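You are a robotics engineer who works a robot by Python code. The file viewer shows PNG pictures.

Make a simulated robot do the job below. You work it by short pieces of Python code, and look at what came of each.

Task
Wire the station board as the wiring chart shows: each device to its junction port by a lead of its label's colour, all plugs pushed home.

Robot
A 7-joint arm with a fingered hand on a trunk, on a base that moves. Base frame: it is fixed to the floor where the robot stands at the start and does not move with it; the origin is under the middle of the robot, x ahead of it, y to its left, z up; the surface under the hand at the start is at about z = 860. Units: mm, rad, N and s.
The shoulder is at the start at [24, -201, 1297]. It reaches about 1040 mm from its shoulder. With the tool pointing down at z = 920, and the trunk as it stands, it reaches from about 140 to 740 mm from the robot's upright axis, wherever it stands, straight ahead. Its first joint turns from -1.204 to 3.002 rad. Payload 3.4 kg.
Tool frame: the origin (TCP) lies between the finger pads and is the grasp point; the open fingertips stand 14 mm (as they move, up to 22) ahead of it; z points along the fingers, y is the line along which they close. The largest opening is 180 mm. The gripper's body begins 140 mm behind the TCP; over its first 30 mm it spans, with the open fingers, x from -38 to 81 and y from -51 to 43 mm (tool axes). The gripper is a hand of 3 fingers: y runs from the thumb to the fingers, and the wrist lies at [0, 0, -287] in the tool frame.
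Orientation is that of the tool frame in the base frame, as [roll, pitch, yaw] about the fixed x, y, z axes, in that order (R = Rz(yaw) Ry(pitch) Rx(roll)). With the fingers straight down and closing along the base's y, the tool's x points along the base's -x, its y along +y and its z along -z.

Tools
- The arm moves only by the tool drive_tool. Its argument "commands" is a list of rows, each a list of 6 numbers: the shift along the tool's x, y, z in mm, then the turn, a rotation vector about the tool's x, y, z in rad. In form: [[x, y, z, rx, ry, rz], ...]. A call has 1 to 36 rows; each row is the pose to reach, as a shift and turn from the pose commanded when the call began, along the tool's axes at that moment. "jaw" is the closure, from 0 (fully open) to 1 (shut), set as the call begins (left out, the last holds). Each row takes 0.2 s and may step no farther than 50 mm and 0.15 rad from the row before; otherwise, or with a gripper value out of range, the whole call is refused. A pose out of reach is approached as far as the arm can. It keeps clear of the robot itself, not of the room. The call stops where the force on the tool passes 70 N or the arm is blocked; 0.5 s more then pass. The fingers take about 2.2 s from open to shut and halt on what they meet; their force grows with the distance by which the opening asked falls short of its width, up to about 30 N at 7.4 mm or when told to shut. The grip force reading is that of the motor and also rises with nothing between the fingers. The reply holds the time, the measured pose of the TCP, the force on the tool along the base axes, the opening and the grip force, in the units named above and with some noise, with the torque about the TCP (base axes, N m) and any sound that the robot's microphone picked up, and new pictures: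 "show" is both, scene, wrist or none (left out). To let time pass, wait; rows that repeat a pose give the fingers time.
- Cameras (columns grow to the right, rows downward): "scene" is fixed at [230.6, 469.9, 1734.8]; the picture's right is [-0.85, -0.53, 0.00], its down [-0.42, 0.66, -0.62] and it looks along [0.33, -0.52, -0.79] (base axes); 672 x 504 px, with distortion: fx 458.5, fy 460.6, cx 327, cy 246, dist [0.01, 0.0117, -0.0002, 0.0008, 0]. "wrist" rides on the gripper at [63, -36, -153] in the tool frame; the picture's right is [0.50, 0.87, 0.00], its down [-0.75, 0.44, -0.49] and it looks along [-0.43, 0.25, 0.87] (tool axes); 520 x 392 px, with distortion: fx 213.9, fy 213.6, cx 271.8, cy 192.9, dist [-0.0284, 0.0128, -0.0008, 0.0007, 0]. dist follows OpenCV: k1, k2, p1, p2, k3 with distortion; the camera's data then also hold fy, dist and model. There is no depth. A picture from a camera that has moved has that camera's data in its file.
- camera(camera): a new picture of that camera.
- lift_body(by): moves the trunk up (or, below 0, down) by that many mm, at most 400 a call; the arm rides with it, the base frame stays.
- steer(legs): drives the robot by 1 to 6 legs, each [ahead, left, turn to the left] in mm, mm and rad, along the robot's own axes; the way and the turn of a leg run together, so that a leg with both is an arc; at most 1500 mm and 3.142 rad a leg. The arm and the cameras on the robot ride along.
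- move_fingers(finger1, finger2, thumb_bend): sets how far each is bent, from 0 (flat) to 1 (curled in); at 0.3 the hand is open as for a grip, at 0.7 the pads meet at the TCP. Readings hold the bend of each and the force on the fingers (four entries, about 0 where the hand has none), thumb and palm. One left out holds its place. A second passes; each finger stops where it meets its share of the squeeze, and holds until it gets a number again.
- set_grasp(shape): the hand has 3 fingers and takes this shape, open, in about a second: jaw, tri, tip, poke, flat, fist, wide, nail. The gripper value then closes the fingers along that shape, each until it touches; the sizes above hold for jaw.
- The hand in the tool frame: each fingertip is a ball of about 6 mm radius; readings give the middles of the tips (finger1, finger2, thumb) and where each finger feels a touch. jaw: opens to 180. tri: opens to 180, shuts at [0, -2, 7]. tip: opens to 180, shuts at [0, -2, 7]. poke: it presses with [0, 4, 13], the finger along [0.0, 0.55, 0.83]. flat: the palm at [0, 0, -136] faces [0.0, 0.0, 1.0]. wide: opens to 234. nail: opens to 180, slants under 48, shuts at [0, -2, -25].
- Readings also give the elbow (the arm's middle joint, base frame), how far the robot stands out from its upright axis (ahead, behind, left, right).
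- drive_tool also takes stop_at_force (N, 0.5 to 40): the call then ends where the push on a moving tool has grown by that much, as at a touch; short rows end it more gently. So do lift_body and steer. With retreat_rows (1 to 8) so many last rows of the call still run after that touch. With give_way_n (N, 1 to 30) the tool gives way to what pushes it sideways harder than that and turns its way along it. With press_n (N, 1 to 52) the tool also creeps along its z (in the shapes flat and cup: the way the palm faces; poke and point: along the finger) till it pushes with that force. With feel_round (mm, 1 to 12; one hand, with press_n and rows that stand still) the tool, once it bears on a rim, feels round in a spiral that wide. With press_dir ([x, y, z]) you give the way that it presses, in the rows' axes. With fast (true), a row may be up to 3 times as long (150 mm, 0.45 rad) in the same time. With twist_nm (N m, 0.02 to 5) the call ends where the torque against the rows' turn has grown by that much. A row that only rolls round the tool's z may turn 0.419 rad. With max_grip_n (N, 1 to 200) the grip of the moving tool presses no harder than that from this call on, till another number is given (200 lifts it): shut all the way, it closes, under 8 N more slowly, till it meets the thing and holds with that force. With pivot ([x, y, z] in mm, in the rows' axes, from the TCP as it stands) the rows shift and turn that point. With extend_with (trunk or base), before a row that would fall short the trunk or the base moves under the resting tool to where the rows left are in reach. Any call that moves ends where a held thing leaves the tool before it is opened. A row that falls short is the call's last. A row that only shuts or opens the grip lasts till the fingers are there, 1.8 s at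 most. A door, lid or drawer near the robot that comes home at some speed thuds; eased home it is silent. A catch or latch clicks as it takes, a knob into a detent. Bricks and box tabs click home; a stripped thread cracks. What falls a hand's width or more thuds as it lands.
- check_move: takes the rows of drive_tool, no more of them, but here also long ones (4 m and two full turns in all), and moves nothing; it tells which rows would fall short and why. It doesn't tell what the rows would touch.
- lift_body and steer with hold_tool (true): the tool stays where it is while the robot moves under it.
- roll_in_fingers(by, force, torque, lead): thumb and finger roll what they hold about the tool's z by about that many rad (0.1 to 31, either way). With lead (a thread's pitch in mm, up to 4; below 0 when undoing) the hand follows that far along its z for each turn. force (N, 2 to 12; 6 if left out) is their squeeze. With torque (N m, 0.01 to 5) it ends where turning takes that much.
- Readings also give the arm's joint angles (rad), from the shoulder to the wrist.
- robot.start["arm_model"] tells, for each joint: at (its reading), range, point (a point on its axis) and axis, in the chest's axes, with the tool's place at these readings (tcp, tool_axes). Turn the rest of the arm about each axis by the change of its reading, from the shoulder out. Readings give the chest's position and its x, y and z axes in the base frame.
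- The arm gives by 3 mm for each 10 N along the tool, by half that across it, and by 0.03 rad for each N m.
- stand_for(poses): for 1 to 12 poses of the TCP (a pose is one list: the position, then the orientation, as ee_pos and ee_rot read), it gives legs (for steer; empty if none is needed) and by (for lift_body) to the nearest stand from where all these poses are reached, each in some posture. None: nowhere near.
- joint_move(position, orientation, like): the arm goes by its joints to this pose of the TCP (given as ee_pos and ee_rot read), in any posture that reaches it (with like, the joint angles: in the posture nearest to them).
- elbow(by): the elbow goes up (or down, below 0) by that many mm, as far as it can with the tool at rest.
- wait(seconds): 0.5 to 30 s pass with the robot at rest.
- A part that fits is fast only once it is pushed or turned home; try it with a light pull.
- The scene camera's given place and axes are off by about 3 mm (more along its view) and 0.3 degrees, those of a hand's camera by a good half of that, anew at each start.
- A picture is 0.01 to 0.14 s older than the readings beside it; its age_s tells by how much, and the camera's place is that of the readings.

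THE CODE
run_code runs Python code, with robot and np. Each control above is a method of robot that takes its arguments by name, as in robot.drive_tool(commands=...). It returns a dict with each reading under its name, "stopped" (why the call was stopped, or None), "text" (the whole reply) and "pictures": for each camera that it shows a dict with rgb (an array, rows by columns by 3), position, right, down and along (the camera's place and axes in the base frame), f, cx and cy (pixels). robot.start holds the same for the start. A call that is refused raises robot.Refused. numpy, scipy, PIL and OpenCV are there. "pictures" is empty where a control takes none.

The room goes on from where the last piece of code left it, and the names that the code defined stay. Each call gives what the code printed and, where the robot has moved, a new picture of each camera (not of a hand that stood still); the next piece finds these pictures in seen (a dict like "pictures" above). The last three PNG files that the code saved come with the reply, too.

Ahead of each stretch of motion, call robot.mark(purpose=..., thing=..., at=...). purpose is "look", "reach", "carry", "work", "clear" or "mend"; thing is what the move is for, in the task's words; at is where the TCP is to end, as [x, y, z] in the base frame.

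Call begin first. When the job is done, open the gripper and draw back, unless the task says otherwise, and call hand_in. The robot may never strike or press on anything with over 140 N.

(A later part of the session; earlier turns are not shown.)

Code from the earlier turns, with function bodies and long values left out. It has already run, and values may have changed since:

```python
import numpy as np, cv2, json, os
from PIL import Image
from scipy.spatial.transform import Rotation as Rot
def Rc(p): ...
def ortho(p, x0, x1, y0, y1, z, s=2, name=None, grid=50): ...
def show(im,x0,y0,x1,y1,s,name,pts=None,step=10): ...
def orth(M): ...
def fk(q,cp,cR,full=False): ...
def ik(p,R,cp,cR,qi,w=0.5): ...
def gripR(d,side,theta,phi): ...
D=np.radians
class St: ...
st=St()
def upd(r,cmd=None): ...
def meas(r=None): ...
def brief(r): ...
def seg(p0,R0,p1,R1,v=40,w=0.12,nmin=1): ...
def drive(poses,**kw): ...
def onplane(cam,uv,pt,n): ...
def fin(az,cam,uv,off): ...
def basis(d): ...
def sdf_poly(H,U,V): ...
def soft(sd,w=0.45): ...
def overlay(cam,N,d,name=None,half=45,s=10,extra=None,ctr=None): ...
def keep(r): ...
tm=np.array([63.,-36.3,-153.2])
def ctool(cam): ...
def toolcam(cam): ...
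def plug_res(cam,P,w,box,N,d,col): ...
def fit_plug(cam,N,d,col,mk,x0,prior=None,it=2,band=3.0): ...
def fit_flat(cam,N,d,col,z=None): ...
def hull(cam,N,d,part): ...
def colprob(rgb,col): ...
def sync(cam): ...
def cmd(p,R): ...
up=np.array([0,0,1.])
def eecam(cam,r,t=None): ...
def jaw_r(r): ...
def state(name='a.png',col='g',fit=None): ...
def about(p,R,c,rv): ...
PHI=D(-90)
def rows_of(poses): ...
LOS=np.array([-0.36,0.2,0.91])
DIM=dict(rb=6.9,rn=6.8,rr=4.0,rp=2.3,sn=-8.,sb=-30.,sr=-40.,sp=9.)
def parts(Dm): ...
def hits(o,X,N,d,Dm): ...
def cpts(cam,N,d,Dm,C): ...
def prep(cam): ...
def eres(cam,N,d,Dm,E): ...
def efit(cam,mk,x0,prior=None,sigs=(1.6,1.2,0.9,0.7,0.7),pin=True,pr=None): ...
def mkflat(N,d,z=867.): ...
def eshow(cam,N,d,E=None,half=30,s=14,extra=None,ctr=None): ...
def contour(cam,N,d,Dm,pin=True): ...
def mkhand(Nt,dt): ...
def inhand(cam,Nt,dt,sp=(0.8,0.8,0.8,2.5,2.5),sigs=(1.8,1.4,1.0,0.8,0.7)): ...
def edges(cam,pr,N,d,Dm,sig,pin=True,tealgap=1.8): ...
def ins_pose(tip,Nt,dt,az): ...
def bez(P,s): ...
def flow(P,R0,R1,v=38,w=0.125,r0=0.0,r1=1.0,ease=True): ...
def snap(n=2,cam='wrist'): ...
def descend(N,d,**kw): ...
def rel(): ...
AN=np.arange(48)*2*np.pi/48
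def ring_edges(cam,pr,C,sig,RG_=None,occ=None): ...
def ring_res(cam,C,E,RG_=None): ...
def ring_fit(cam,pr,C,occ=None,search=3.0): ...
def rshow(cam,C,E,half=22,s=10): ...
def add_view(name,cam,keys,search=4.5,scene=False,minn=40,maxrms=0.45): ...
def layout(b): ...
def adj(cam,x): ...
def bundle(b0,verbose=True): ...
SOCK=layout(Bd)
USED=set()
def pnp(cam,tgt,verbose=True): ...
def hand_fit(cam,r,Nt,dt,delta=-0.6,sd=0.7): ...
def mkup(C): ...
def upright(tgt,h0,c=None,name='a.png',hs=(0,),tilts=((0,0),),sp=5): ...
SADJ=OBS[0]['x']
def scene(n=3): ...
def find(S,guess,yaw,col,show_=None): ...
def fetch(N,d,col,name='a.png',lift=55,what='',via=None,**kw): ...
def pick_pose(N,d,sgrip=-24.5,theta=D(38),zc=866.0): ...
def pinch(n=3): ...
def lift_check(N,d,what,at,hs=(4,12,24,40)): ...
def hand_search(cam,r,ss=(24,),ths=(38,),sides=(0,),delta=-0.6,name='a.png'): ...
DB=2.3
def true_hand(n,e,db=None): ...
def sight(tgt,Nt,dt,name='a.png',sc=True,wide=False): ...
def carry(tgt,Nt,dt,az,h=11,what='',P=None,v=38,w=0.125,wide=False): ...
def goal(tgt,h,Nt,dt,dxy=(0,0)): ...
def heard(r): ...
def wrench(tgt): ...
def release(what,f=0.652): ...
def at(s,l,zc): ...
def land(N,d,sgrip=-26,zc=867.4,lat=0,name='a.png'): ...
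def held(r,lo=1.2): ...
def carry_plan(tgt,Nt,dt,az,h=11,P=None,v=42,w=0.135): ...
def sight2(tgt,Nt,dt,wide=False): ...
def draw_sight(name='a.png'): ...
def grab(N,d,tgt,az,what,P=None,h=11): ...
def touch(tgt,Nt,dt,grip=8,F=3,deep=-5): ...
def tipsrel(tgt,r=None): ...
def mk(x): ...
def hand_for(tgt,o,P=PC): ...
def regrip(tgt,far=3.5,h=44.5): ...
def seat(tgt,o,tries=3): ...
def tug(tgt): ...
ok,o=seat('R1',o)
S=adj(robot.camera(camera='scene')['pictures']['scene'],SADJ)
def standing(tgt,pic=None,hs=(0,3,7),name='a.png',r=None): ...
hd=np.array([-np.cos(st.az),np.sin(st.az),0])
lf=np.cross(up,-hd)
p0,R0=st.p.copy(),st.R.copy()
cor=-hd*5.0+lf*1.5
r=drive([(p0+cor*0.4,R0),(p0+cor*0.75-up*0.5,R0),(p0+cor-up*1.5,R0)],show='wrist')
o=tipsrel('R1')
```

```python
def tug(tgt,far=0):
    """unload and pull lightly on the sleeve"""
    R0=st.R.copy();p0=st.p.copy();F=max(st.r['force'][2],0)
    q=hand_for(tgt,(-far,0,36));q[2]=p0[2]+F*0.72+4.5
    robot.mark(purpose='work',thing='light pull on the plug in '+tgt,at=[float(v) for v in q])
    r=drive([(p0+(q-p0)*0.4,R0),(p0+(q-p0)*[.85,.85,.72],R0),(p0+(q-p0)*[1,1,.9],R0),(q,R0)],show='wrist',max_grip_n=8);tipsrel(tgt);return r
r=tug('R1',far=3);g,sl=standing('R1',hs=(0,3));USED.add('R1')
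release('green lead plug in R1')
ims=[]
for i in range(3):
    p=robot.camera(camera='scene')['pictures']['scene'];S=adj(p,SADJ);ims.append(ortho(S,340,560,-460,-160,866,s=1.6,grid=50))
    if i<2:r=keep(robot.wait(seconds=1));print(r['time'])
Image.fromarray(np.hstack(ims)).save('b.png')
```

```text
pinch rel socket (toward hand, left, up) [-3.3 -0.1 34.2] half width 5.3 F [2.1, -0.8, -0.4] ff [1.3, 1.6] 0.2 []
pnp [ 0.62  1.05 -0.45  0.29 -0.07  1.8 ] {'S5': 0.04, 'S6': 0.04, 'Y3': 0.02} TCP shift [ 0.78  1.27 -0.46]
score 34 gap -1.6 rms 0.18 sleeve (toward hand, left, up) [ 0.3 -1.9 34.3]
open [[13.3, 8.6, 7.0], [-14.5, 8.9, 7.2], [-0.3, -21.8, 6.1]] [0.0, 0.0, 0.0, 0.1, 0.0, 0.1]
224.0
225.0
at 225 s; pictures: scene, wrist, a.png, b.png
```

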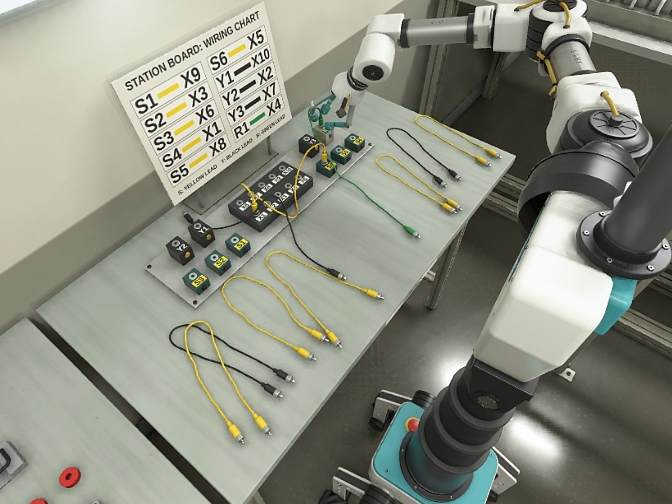

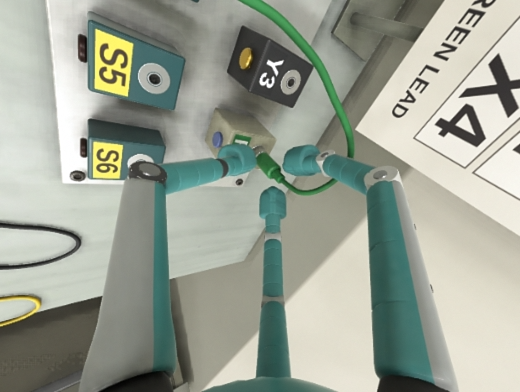

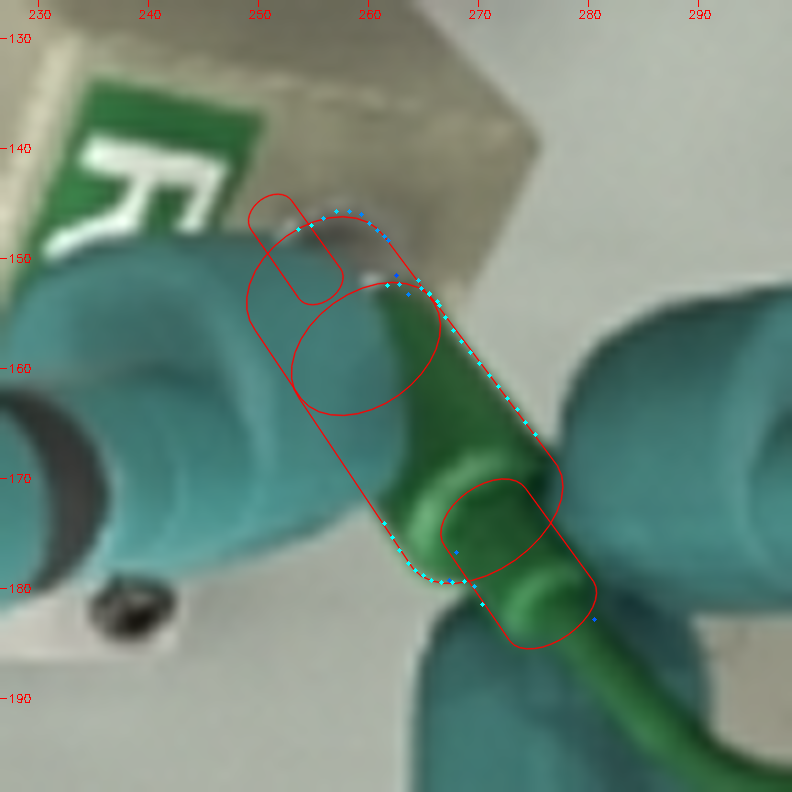

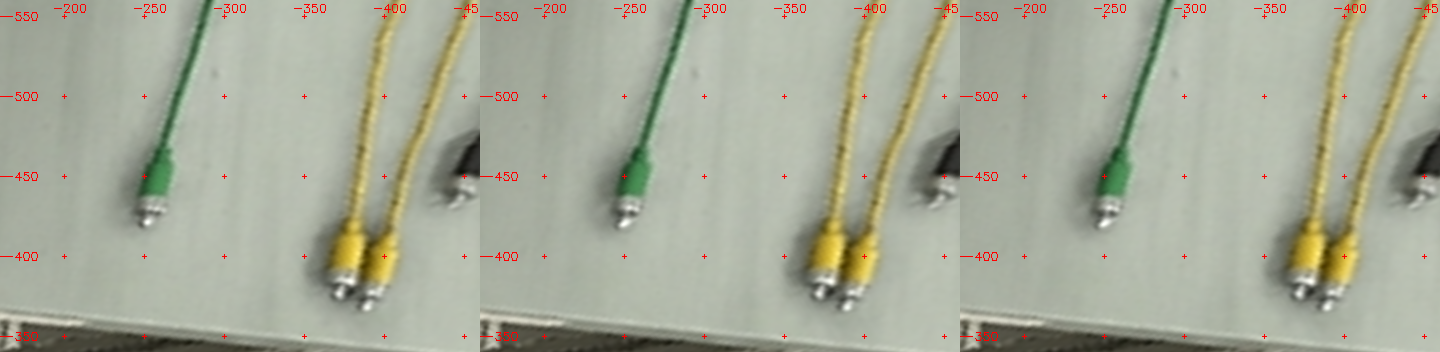

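```python
def flow(P,R0,R1,v=38,w=0.125,r0=0.0,r1=1.0,ease=True):
    """Bezier path P; the turn runs over the part r0..r1 of it; rows evenly loaded, eased at both ends"""
    ss=np.linspace(0,1,401);pts=np.array([bez(P,s) for s in ss]);L=np.r_[0,np.cumsum(np.linalg.norm(np.diff(pts,axis=0),axis=1))]
    f=np.clip((L/max(L[-1],1e-6)-r0)/(r1-r0),0,1) if L[-1]>1e-3 else ss
    rv=Rot.from_matrix(R0.T@R1).as_rotvec();a=np.linalg.norm(rv)
    cost=np.r_[0,np.cumsum(np.maximum(np.diff(L)/v,np.diff(f)*a/w))]+ss*1e-6
    head,tail=[0.4],[0.6,0.25,0.07]
    n=max(int(np.ceil(cost[-1]-sum(head)-sum(tail))),0);wts=np.array(head+[1.]*n+tail)
    tt=np.cumsum(wts)/wts.sum()*cost[-1];out=[]
    for t in tt:
        s=np.interp(t,cost,ss);out.append((bez(P,s),R0@Rot.from_rotvec(rv*np.interp(s,ss,f)).as_matrix()))
    return out
def plugfit(c,N,d,col,name='a.png'):
    n,e=N,d
    if col!='k':n,e,_=fit_flat(c,N,d,col)
    (n,e),x,E,rms=efit(c,mkflat(n,e),[0,0,0],sigs=(2.2,1.6,1.2,0.8,0.7));print('plug',n,'yaw %.1f rms %.2f n=%d'%(np.degrees(np.arctan2(-e[1],-e[0])),rms,len(E[0])),'moved',(n-N).round(1))
    st.rms,st.nE=rms,len(E[0])
    if name:Image.fromarray(eshow(c,n,e,E,half=40,s=9)).save(name)
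    return n,e
def fetch2(N,d,col,what,P=None,sgrip=-26,**kw):
    st.p,st.R=meas();pp,Rp=pick_pose(N,d,sgrip=sgrip,zc=867.2);pre=pp-Rp@LOS*26+up*4
    P=P(st.p,pre) if P else [st.p-st.R[:,2]*95+up*10,pre+[60,0,90]]
    ps=flow([st.p]+P+[pre],st.R,Rp,v=44,w=0.14,r0=0.14,r1=0.95)
    t=robot.check_move(commands=rows_of(ps+[(pp,Rp)]))['text']
    if 'every row is in reach' not in t: print(t);return None,None
    robot.mark(purpose='reach',thing=what,at=[float(v) for v in pp])
    r=drive(ps,show='both',**kw);brief(r)
    c=eecam(r['pictures']['wrist'],r);st.cam=c
    return plugfit(c,N,d,col)
N,d=find(S,(428,-252),-13,'g')
N,d=fetch2(N,d,'g','second plug of the green lead')
if N is not None and st.rms<0.45 and st.nE>70: N,d=land(N,d,zc=867.2,name='b.png')
```

```text
plug [ 426.58 -248.93  867.  ] yaw -15.3 rms 0.29 n=145
t 228.7 stop None pos [469.9, -251.5, 900.9] rot [-2.234, 0.004, 1.309] F [-0.6, -0.2, -0.1] M [-0.01, 0.0, 0.0] open 19.0 gf 0.0 
   ff [0.1, 0.0, 0.0, 0.0, 0.0, 0.1] tips [[15.1, 9.4, 6.9], [-14.5, 8.9, 7.2], [-0.3, -21.8, 6.1]] bend [0.65, 0.65, 0.63] q [1.377, 1.002, -1.915, 1.398, -1.072, 1.787, -2.541]
   extra {"joints allow a turn about the tool's z of": [5.585, -0.349]}
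plug [ 421.73 -247.39  867.  ] yaw -20.6 rms 0.28 n=117 moved [-4.8  1.5  0. ]
t 229.9 stop None pos [446.4, -257.6, 877.9] rot [-2.232, 0.003, 1.211] F [0.3, -0.8, -1.2] M [-0.04, 0.01, 0.0] open 19.0 gf 0.0 
   ff [0.0, 0.1, 0.0, 0.0, 0.1, 0.1] tips [[15.1, 9.4, 6.9], [-14.5, 8.9, 7.2], [-0.3, -21.8, 6.1]] bend [0.65, 0.65, 0.63] q [1.342, 1.072, -1.948, 1.438, -1.045, 1.695, -2.524]
   extra {"joints allow a turn about the tool's z of": [5.585, -0.524]}
plug [ 421.53 -247.29  867.  ] yaw -21.0 rms 0.29 n=101 moved [-0.2  0.1  0. ]
tips in plug frame [[-27.1, 14.3, -0.8], [-26.8, -15.3, -0.5], [-8.7, -1.1, 24.4]]
at 230 s; pictures: scene, wrist, a.png, b.png
```

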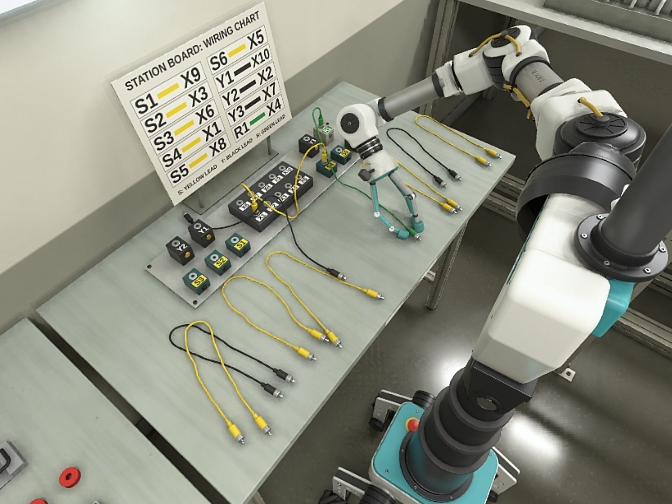

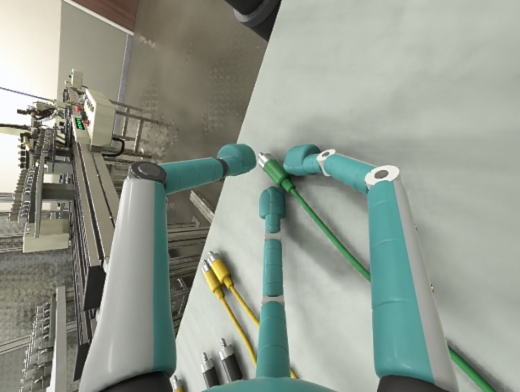

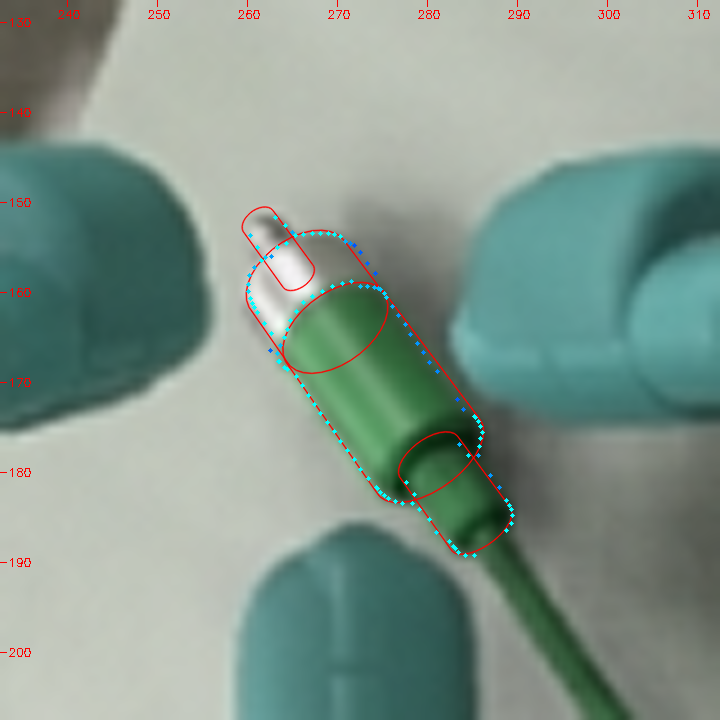

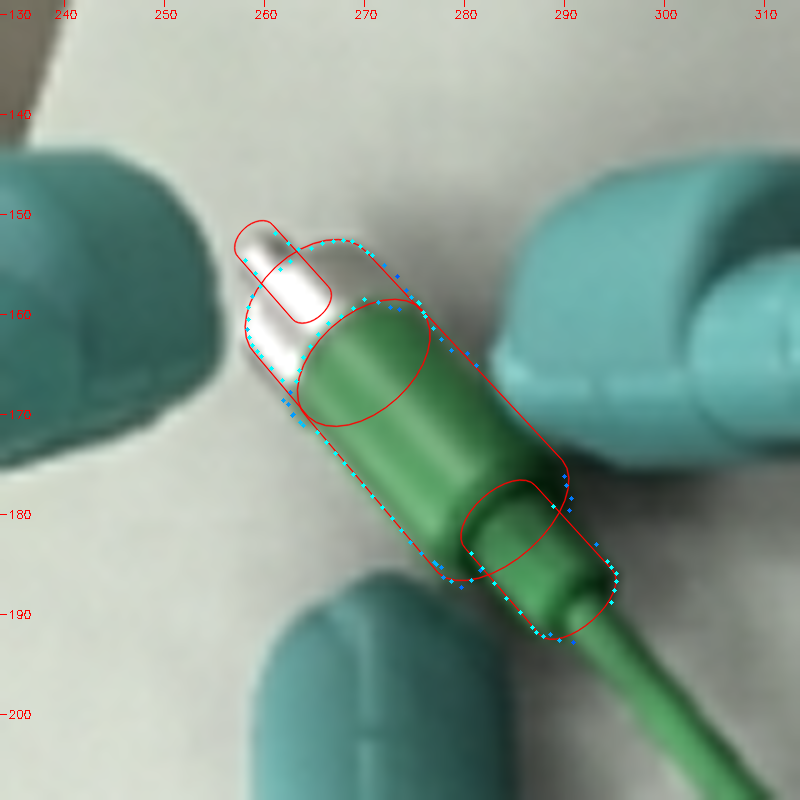

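```python
r=drive([(st.p-up*1.3,st.R)]);print(r['ee_pos'],r['force'],r['finger forces'])
def aim(tgt,Nt,dt):
    return np.linalg.norm(st.err[:2])<8 and st.tilt<10 and st.nE>35 and st.nring>=2
Nt,dt=grab(N,d,'X4',D(28),'second green plug to X4')
if Nt is not None:
    draw_sight('a.png') if not aim('X4',Nt,dt) else None
    if aim('X4',Nt,dt):
        sv=st.sv;r=touch('X4',Nt,dt,F=3.5);Nt2,dt2=sight2('X4',Nt,dt);draw_sight('b.png');sv,st.sv=st.sv,sv;draw_sight('a.png');st.sv=sv
```

```text
[444.9, -255.9, 876.8] [-0.1, -0.5, 2.5] [1.2, 1.2, 0.0, 0.1, 0.0, 0.0]
  pinch 231.6 [1.9, 2.1] [[13.3, 7.5, 7.8], [-13.9, 7.1, 7.6]] [[10.0, 10.3, 13.9], [-9.7, 10.2, 14.1], None] Fz 2.78
  pinch 232.5 [2.9, 2.9] [[12.0, 5.0, 8.0], [-11.7, 5.6, 8.4]] [[7.4, 4.2, 8.0], [-6.7, 4.8, 8.5], None] Fz 0.89
  pinch 233.4 [4.1, 4.3] [[10.9, 5.3, 8.0], [-10.4, 7.1, 8.5]] [[6.7, 5.9, 7.5], [-6.8, 6.9, 7.4], None] Fz -0.02
half width 10.7 centre 0.2 tips z [867.5 865.8]
t 237.0 stop None pos [765.2, -196.1, 947.2] rot [2.477, 0.007, 1.085] F [0.1, -0.8, 0.6] M [-0.03, -0.02, 0.0] open 15.9 gf 4.7 
   ff [4.1, 4.1, 0.0, 0.0, 0.1, 0.0] tips [[10.9, 5.3, 8.0], [-10.4, 7.1, 8.5], [-0.3, -21.8, 6.1]] bend [0.67, 0.67, 0.63] q [1.686, 0.817, -1.88, 1.899, -2.265, 1.379, -1.431]
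   extra {'touch': [[6.9, 7.3, 8.0], [-6.1, 7.1, 8.1], None], "joints allow a turn about the tool's z of": [5.061, -1.92]}
score 40 N [-0.35 -9.68 27.33] theta 38.1 side -0.4 tip [ -0.42 -15.85  35.2 ] off x -0.4 n -0.7 s -24.8 rms 0.28 n=71
score 39 N [ 0.75 -8.76 27.96] theta 35.8 side 1.1 tip [  0.94 -14.61  36.06] off x 0.0 n -0.6 s -24.7 rms 0.29 n=77
pnp [-0.68  1.39  0.06  3.22 -0.76  2.18] {'X2': 0.11, 'X7': 0.06, 'X3': 0.07, 'X8': 0.06, 'X4': 0.21, 'X9': 0.07, 'S5': 0.13, 'S6': 0.05} TCP shift [-0.35  1.88 -0.24]
tip - socket [ 0.2 -1.1  9.1] pin dir [-0.01 -0.01 -1.  ] 1.3 s
t 239.4 stop stopped in row 8: the force on the tool changed by as much as was asked; the commanded pose now lies on the row's line, as far along as the tool got pos [765.0, -196.4, 935.5] rot [2.484, -0.007, 1.077] F [0.7, -0.3, 1.2] M [-0.06, 0.0, 0.0] open 16.1 gf 4.5 
   ff [4.5, 4.6, 0.1, 0.1, 0.1, 0.1] tips [[11.5, 7.2, 8.2], [-11.1, 7.7, 7.9], [-0.3, -21.8, 6.1]] bend [0.67, 0.67, 0.63] q [1.662, 0.813, -1.881, 1.89, -2.286, 1.361, -1.408]
   extra {'touch': [[7.4, 7.3, 8.3], [-6.8, 8.5, 7.8], None], "joints allow a turn about the tool's z of": [5.061, -1.92], 'stopped in row 8': "the force on the tool changed by as much as was asked; the commanded pose now lies on the row's line, as far along as the tool got"}
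tip - socket by the readings [ 0.7 -1.4 -1.8] []
score 45 N [-1.08 -9.6  26.25] theta 41.5 side -2.2 tip [ -1.46 -16.22  33.73] off x -0.3 n -0.7 s -25.0 rms 0.24 n=73
score 44 N [-1.06 -9.62 26.24] theta 41.6 side -2.1 tip [ -1.43 -16.25  33.72] off x -0.3 n -0.7 s -25.0 rms 0.23 n=75
pnp [-0.17  2.91 -0.67  3.41 -1.47  0.13] {'X7': 0.04, 'X3': 0.07, 'X8': 0.1, 'Y3': 0.01} TCP shift [-0.    3.26 -0.94]
tip - socket [-1.2  0.2 -2.5] pin dir [-0.07  0.01 -1.  ] 1.2 s
at 239 s; pictures: scene, wrist, b.png, a.png
```

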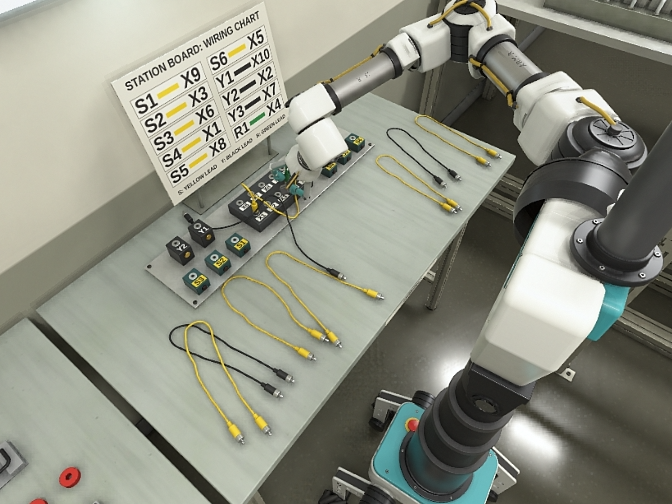

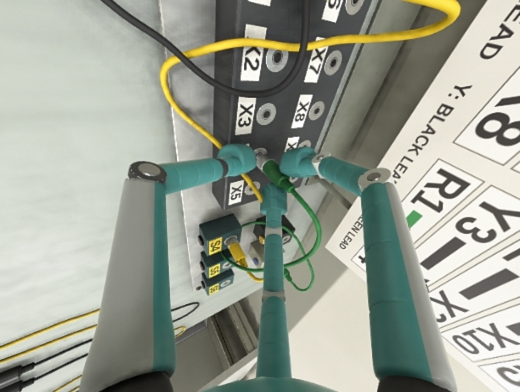

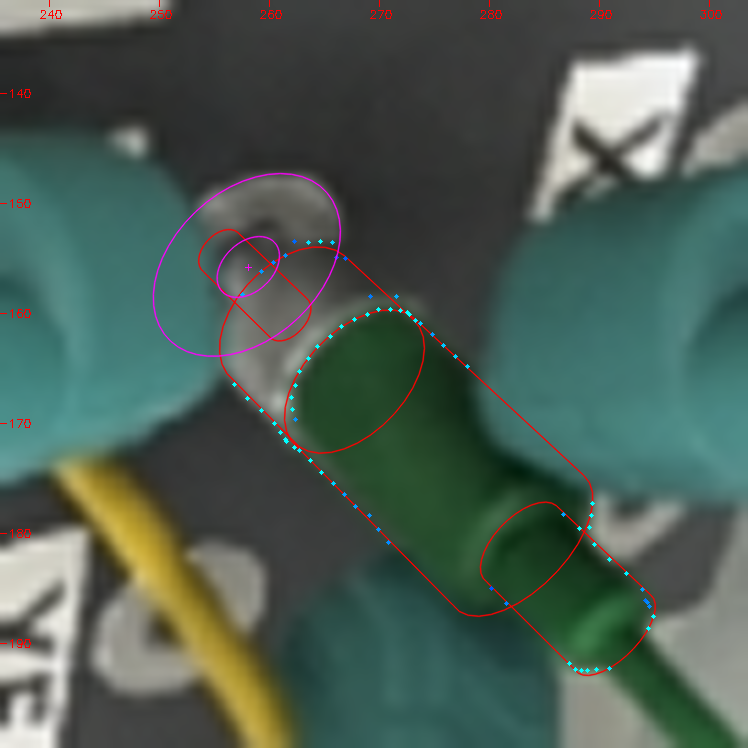

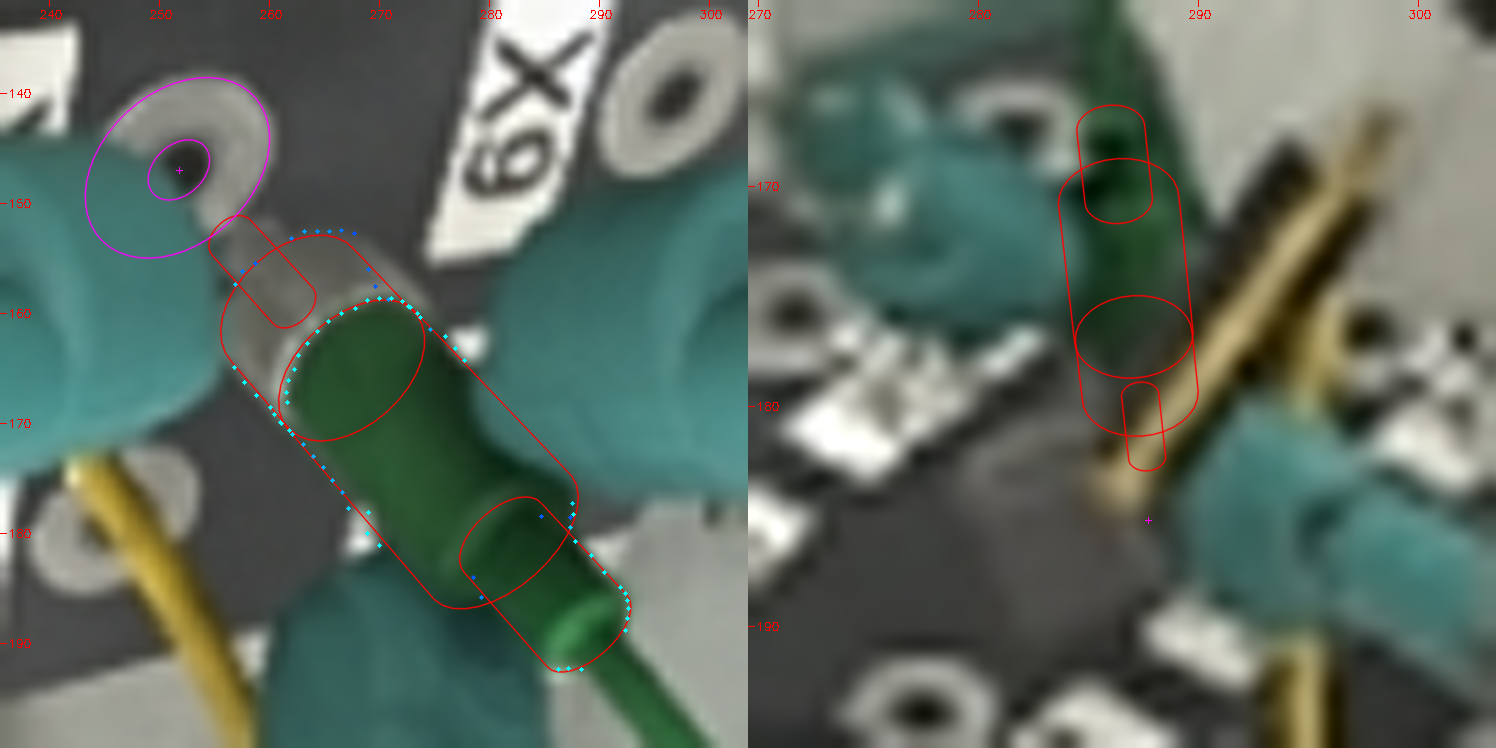

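```python
def zoom(c,tgt,rad=13,s=26,gain=(20,190)):
    M=SOCK[tgt];im=ortho(c,M[0]-rad,M[0]+rad,M[1]-rad,M[1]+rad,M[2],s=s,grid=0)
    im=np.clip((im.astype(float)-gain[0])*255/(gain[1]-gain[0]),0,255).astype(np.uint8).copy()
    for rr in(3,9):cv2.circle(im,(rad*s,rad*s),rr*s,(255,0,255),1,cv2.LINE_AA)
    return im
def zoomplug(sv,**kw):
    c,p,R,n,e,n2,E,tgt,r=sv;im=zoom(c,tgt,**kw);M=SOCK[tgt];N_=p+R@n2;e_=R@e
    a=np.cross(e_,[1,0,0]);a/=np.linalg.norm(a);b=np.cross(e_,a)
    for s_,rr,col in((0,DIM['rn'],(255,0,0)),(DIM['sp'],DIM['rp'],(0,255,0)),(0,DIM['rp'],(255,0,0))):
        Q=N_+e_*s_+rr*(np.outer(np.cos(AN),a)+np.outer(np.sin(AN),b));v=Q-c['position'];Q=c['position']+v*((M[2]-c['position'][2])/v[:,2])[:,None]
        h=np.c_[(M[1]+13-Q[:,1])*26,(M[0]+13-Q[:,0])*26];cv2.polylines(im,[np.round(h*16).astype(np.int32)],True,col,1,cv2.LINE_AA,4)
    return im
c=st.sv[0]
Image.fromarray(np.hstack([zoomplug(st.sv),zoom(c,'X3')])).save('a.png')
g,sl=standing('X4',hs=(7,10),name='b.png')
```

```text
pnp [-0.17  2.91 -0.67  3.41 -1.47  0.13] {'X7': 0.04, 'X3': 0.07, 'X8': 0.1, 'Y3': 0.01} TCP shift [-0.    3.26 -0.94]
score 41 gap 6.6 rms 0.29 sleeve (toward hand, left, up) [-3.8 -0.1 42.4]
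at 239 s; pictures: a.png, b.png
```

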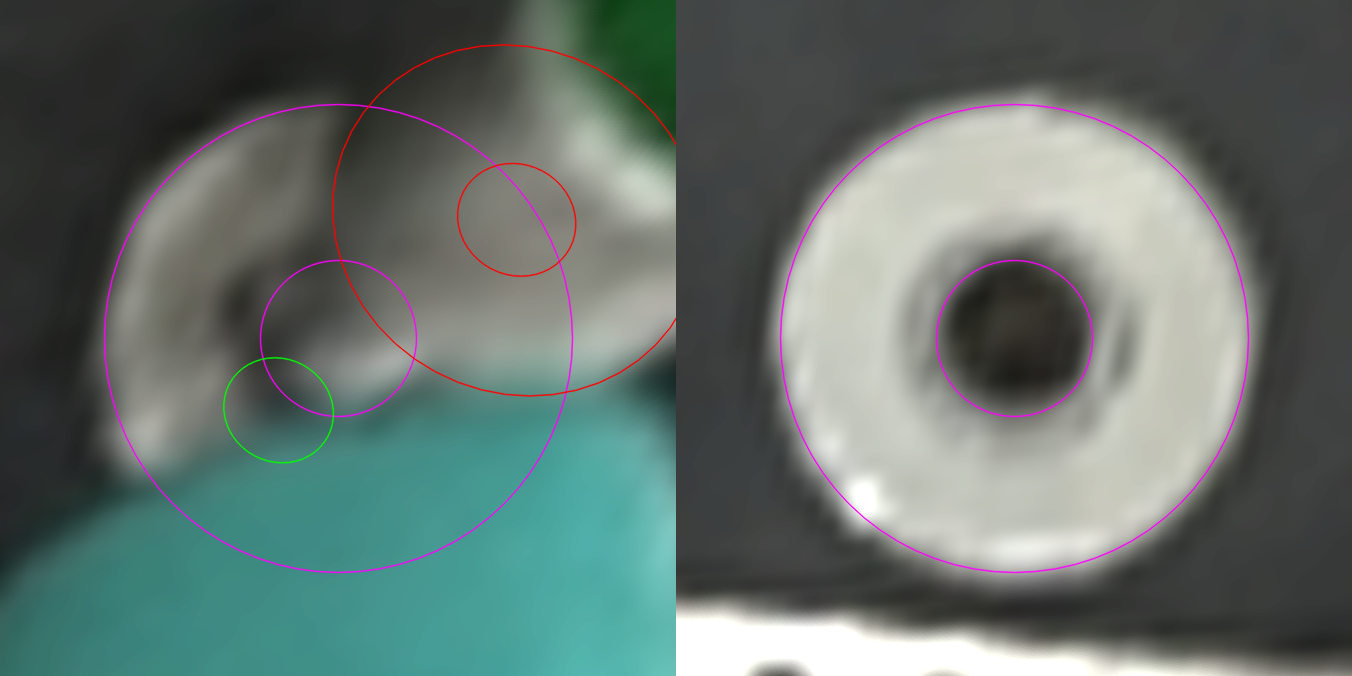

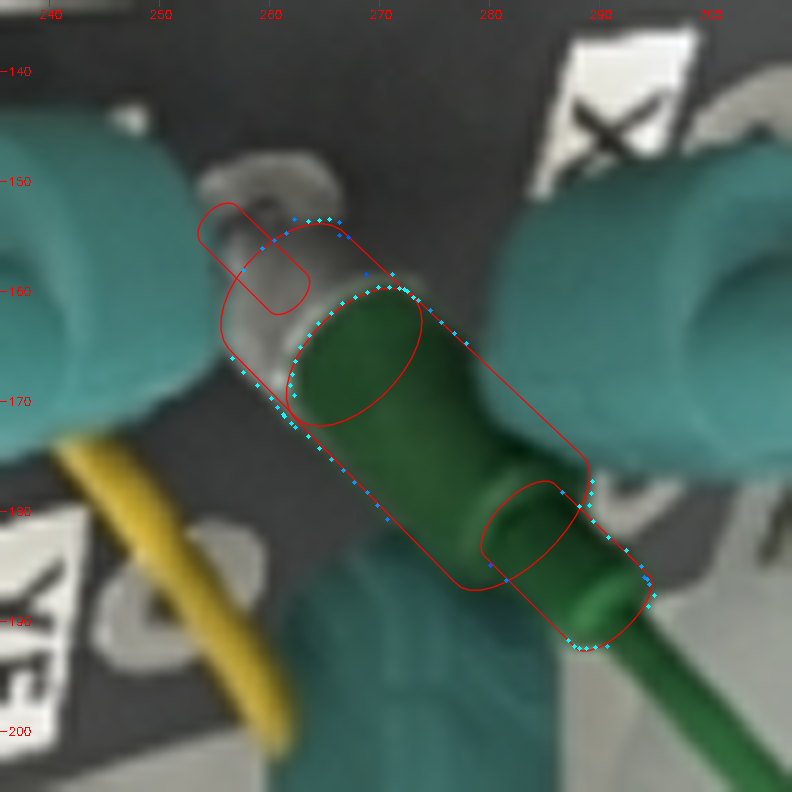

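```python
def bias(P): return P+(P-tm)/np.linalg.norm(P-tm)*DB
def swing(tgt,th1=0.0,h=44.5,jaw=0.88,daz=0.0):
    """open, rise to the sleeve and turn the hand upright about the standing plug"""
    p,R=meas();M=SOCK[tgt];az=st.az+daz;hd=np.array([-np.cos(az),np.sin(az),0])
    R1=gripR(-up,hd,th1,PHI);rv=Rot.from_matrix(R.T@R1).as_rotvec()
    P0=bias(np.array([0,7,7.5]));P1=bias(np.array([0,0,7.]));C0=p+st.dp+R@P0;C1=M+up*h
    ps=[(st.p,st.R)];n=int(np.ceil(np.linalg.norm(rv)/0.14));fs=np.cumsum([0.5]+[1]*(n-1)+[0.45,0.1]);fs/=fs[-1]
    for f in fs:
        Rf=R@Rot.from_rotvec(rv*f).as_matrix();C=C0+(C1-C0)*min(1,f*1.3);pf=C-Rf@(P0+(P1-P0)*f)-st.dp
        ps.append((st.p+pf-p,Rf@R.T@st.R))
    t=robot.check_move(commands=rows_of(ps+[(ps[-1][0]-up*18,ps[-1][1])]))['text']
    if 'every row is in reach' not in t: print(t);return None
    robot.mark(purpose='work',thing='press the plug home in '+tgt,at=[float(v) for v in ps[-1][0]-up*10])
    r=drive(ps,jaw=jaw,max_grip_n=12,show='wrist');brief(r);st.az=az
    cam=eecam(r['pictures']['wrist'],r);c,o,EE=pnp(cam,tgt);st.cam=c;st.nring=len(o)
    if len(o)>=2: st.dp=ctool(c)[0]-meas()[0]
    p,R=meas();print('hand axis rel socket',(p+st.dp+R@P1-M).round(1));return r
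r=swing('X4')
if r is not None: g,sl=standing('X4',hs=(7,),name='a.png')
```

```text
t 241.5 stop None pos [772.4, -199.8, 953.5] rot [3.133, 0.0, 1.078] F [0.2, -0.4, -0.6] M [0.0, -0.01, -0.02] open 23.8 gf 0.0 
   ff [0.1, 0.0, 0.0, 0.0, 0.0, 0.0] tips [[14.2, 9.0, 7.2], [-14.8, 9.4, 7.4], [-0.4, -17.1, 7.1]] bend [0.65, 0.65, 0.65] q [1.621, 0.768, -1.738, 1.285, -1.518, 1.433, -2.136]
   extra {"joints allow a turn about the tool's z of": [5.061, -0.698]}
pnp [ 1.36  0.6   0.48  5.9  -1.01 -0.21] {'X2': 0.11, 'X7': 0.04, 'X3': 0.05, 'X8': 0.06, 'X4': 0.14, 'X10': 0.05, 'S6': 0.05, 'Y3': 0.12} TCP shift [1.5  1.5  0.06]
hand axis rel socket [ 0.4  0.  45.6]
pnp [ 1.36  0.6   0.48  5.9  -1.01 -0.21] {'X2': 0.11, 'X7': 0.04, 'X3': 0.05, 'X8': 0.06, 'X4': 0.14, 'X10': 0.05, 'S6': 0.05, 'Y3': 0.12} TCP shift [1.5  1.5  0.06]
score 43 gap 7.7 rms 0.29 sleeve (toward hand, left, up) [-1.6  2.9 43.6]
at 241 s; pictures: scene, wrist, a.png
```

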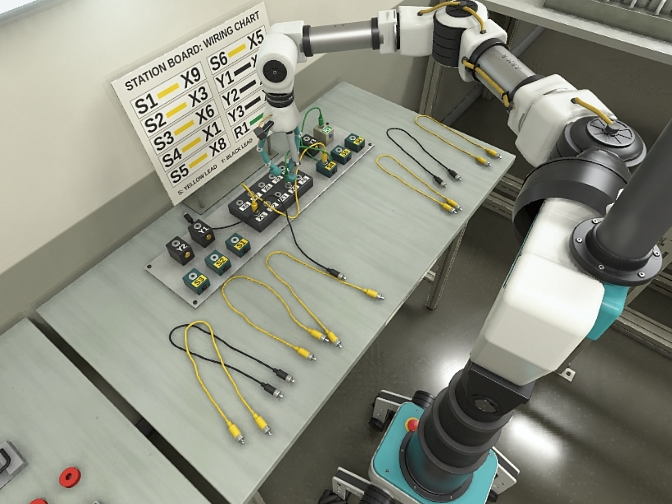

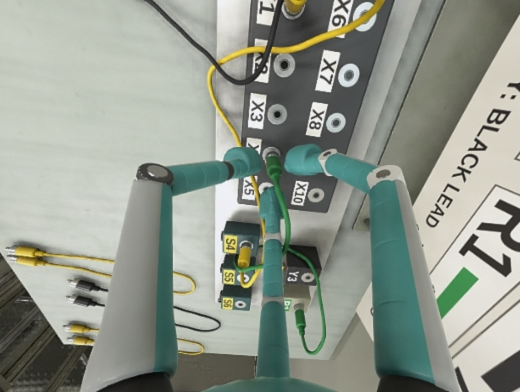

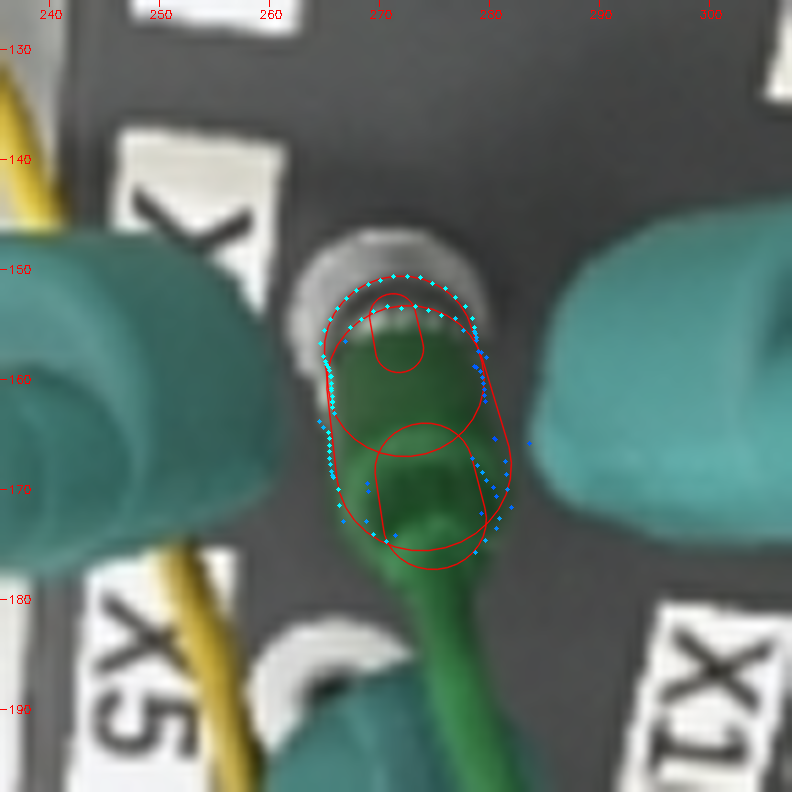

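```python
def axisrel(tgt,r=None):
    r=r or st.r;p,R=meas(r);T=np.array(r['fingertips']);o=p+st.dp+R@bias(T.mean(0))-SOCK[tgt]
    print('   tips centre rel socket',o.round(1),'radius %.1f'%np.linalg.norm((T-T.mean(0)),axis=1).mean(),'F',r['force'],'ff',r['finger forces'][:2],r['finger forces'][4],heard(r),r['stopped'] and r['stopped'][:40]);return o
def push(tgt,F=15,low=27.5):
    p,R=meas();o=p+st.dp+R@bias(np.array([0,0,7.]))-SOCK[tgt];q=st.p-o*[1,1,0];R0=st.R.copy()
    hs=list(np.arange(o[2]-2.5,low-0.1,-2.5))
    r=drive([(st.p,R0)]+[(q+up*(h-o[2]),R0) for h in hs],jaw=1,max_grip_n=12,stop_at_force=F,show='wrist');brief(r);return axisrel(tgt)
o=push('X4')
```

```text
t 244.7 stop stopped in row 8: the force on the tool changed by as much as was asked; the commanded pose now lies on the row's line, as far along as the tool got pos [774.0, -198.8, 949.4] rot [3.126, -0.002, 1.076] F [-0.1, -0.7, 2.5] M [-0.05, -0.02, 0.01] open 4.8 gf 12.1 
   ff [11.2, 11.4, 0.0, 0.0, 10.0, 0.0] tips [[7.9, 3.7, 6.5], [-6.9, 1.5, 5.8], [0.0, -5.4, 5.7]] bend [0.69, 0.7, 0.72] q [1.614, 0.766, -1.737, 1.286, -1.529, 1.424, -2.131]
   extra {'touch': [[5.7, 3.8, 6.7], [-3.7, 3.2, 10.3], [1.0, -1.5, 5.6]], "joints allow a turn about the tool's z of": [5.061, -0.698], 'stopped in row 8': "the force on the tool changed by as much as was asked; the commanded pose now lies on the row's line, as far along as the tool got"}
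   tips centre rel socket [ 2.2  1.4 42.5] radius 7.1 F [-0.1, -0.7, 2.5] ff [11.2, 11.4] 10.0 [] stopped in row 8: the force on the tool
at 245 s; pictures: scene, wrist
```

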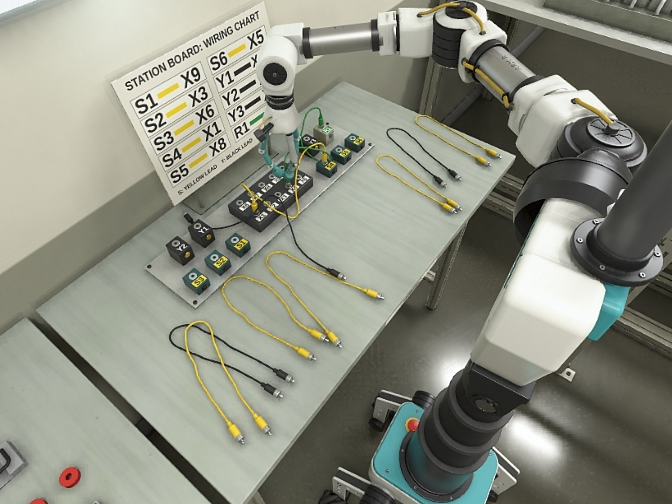

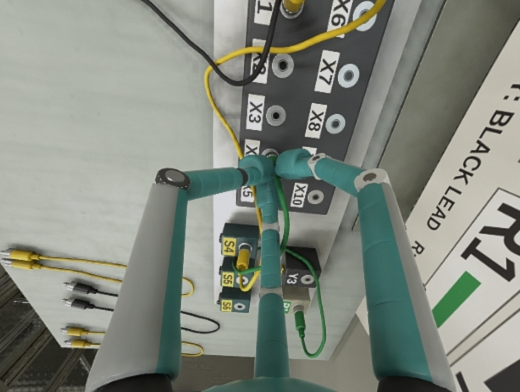

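```python
def again(tgt,o,dn=11):
    p0,R0=st.p.copy(),st.R.copy();c=-o*[1,1,0]
    r=drive([(p0+c*0.7-up*dn*0.15,R0),(p0+c-up*dn*0.4,R0),(p0+c-up*dn*0.65,R0),(p0+c-up*dn*0.85,R0),(p0+c-up*dn,R0)],show='wrist');brief(r);return axisrel(tgt)
o=again('X4',o)
```

```text
t 245.8 stop None pos [770.6, -200.0, 944.1] rot [3.132, -0.002, 1.076] F [-0.4, -1.2, 13.4] M [-0.12, -0.07, -0.05] open 4.7 gf 12.2 
   ff [12.3, 19.3, 0.0, 0.1, 10.6, 0.0] tips [[7.9, 3.7, 6.5], [-6.9, 1.5, 5.8], [0.0, -5.4, 5.7]] bend [0.69, 0.7, 0.72] q [1.604, 0.768, -1.737, 1.281, -1.527, 1.421, -2.136]
   extra {'touch': [[4.9, 4.5, 6.2], [-3.9, 4.2, 10.1], [1.1, -0.8, 6.1]], "joints allow a turn about the tool's z of": [5.061, -0.698], 'heard': 'snap'}
   tips centre rel socket [-1.3  0.2 37.2] radius 7.1 F [-0.4, -1.2, 13.4] ff [12.3, 19.3] 10.6 ['heard: snap'] None
at 246 s; pictures: scene, wrist
```

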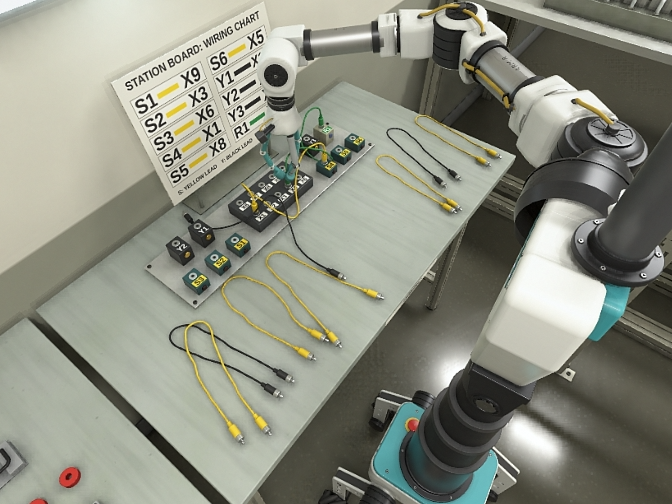

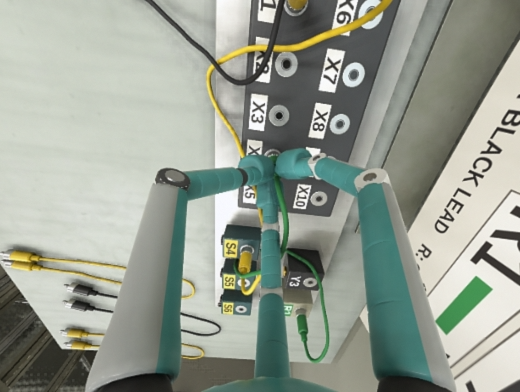

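```python
def pull(tgt,o):
    p0,R0=st.p.copy(),st.R.copy();F=max(st.r['force'][2],0);dn=F*0.45+1.6;c=-o*[.7,.7,0]
    robot.mark(purpose='work',thing='light pull on the plug in '+tgt,at=[float(v) for v in p0+up*dn])
    r=drive([(p0+c*.5+up*dn*.45,R0),(p0+c+up*dn*.8,R0),(p0+c+up*dn,R0)]);return axisrel(tgt)
o=pull('X4',o);USED.add('X4')
release('green lead plug in X4')
S=scene(2);ortho(S,330,1020,-700,400,866,s=1.35,name='a.png',grid=50)
W=robot.camera(camera='wrist')['pictures']['wrist'];g,sl=standing('X4',W,hs=(0,3),name='b.png')
```

```text
tips centre rel socket [-1.6  0.8 37.6] radius 6.6 F [-0.1, 1.1, 2.8] ff [11.9, 9.3] 9.4 [] None
open [[16.1, 8.9, 7.1], [-14.8, 8.9, 7.1], [0.8, -21.7, 7.2]] [0.0, 0.0, 0.0, 0.0, 0.0, 0.0]
pnp [ 0.62  1.56  0.11  4.43 -0.07 -2.08] {'X2': 0.1, 'X7': 0.09, 'X3': 0.01, 'X8': 0.07, 'X10': 0.13, 'S6': 0.04, 'Y3': 0.11} TCP shift [ 0.48  2.23 -0.21]
score 52 gap 0.3 rms 0.35 sleeve (toward hand, left, up) [-3.1 -0.4 36.2]
at 248 s; pictures: scene, wrist, a.png, b.png
```

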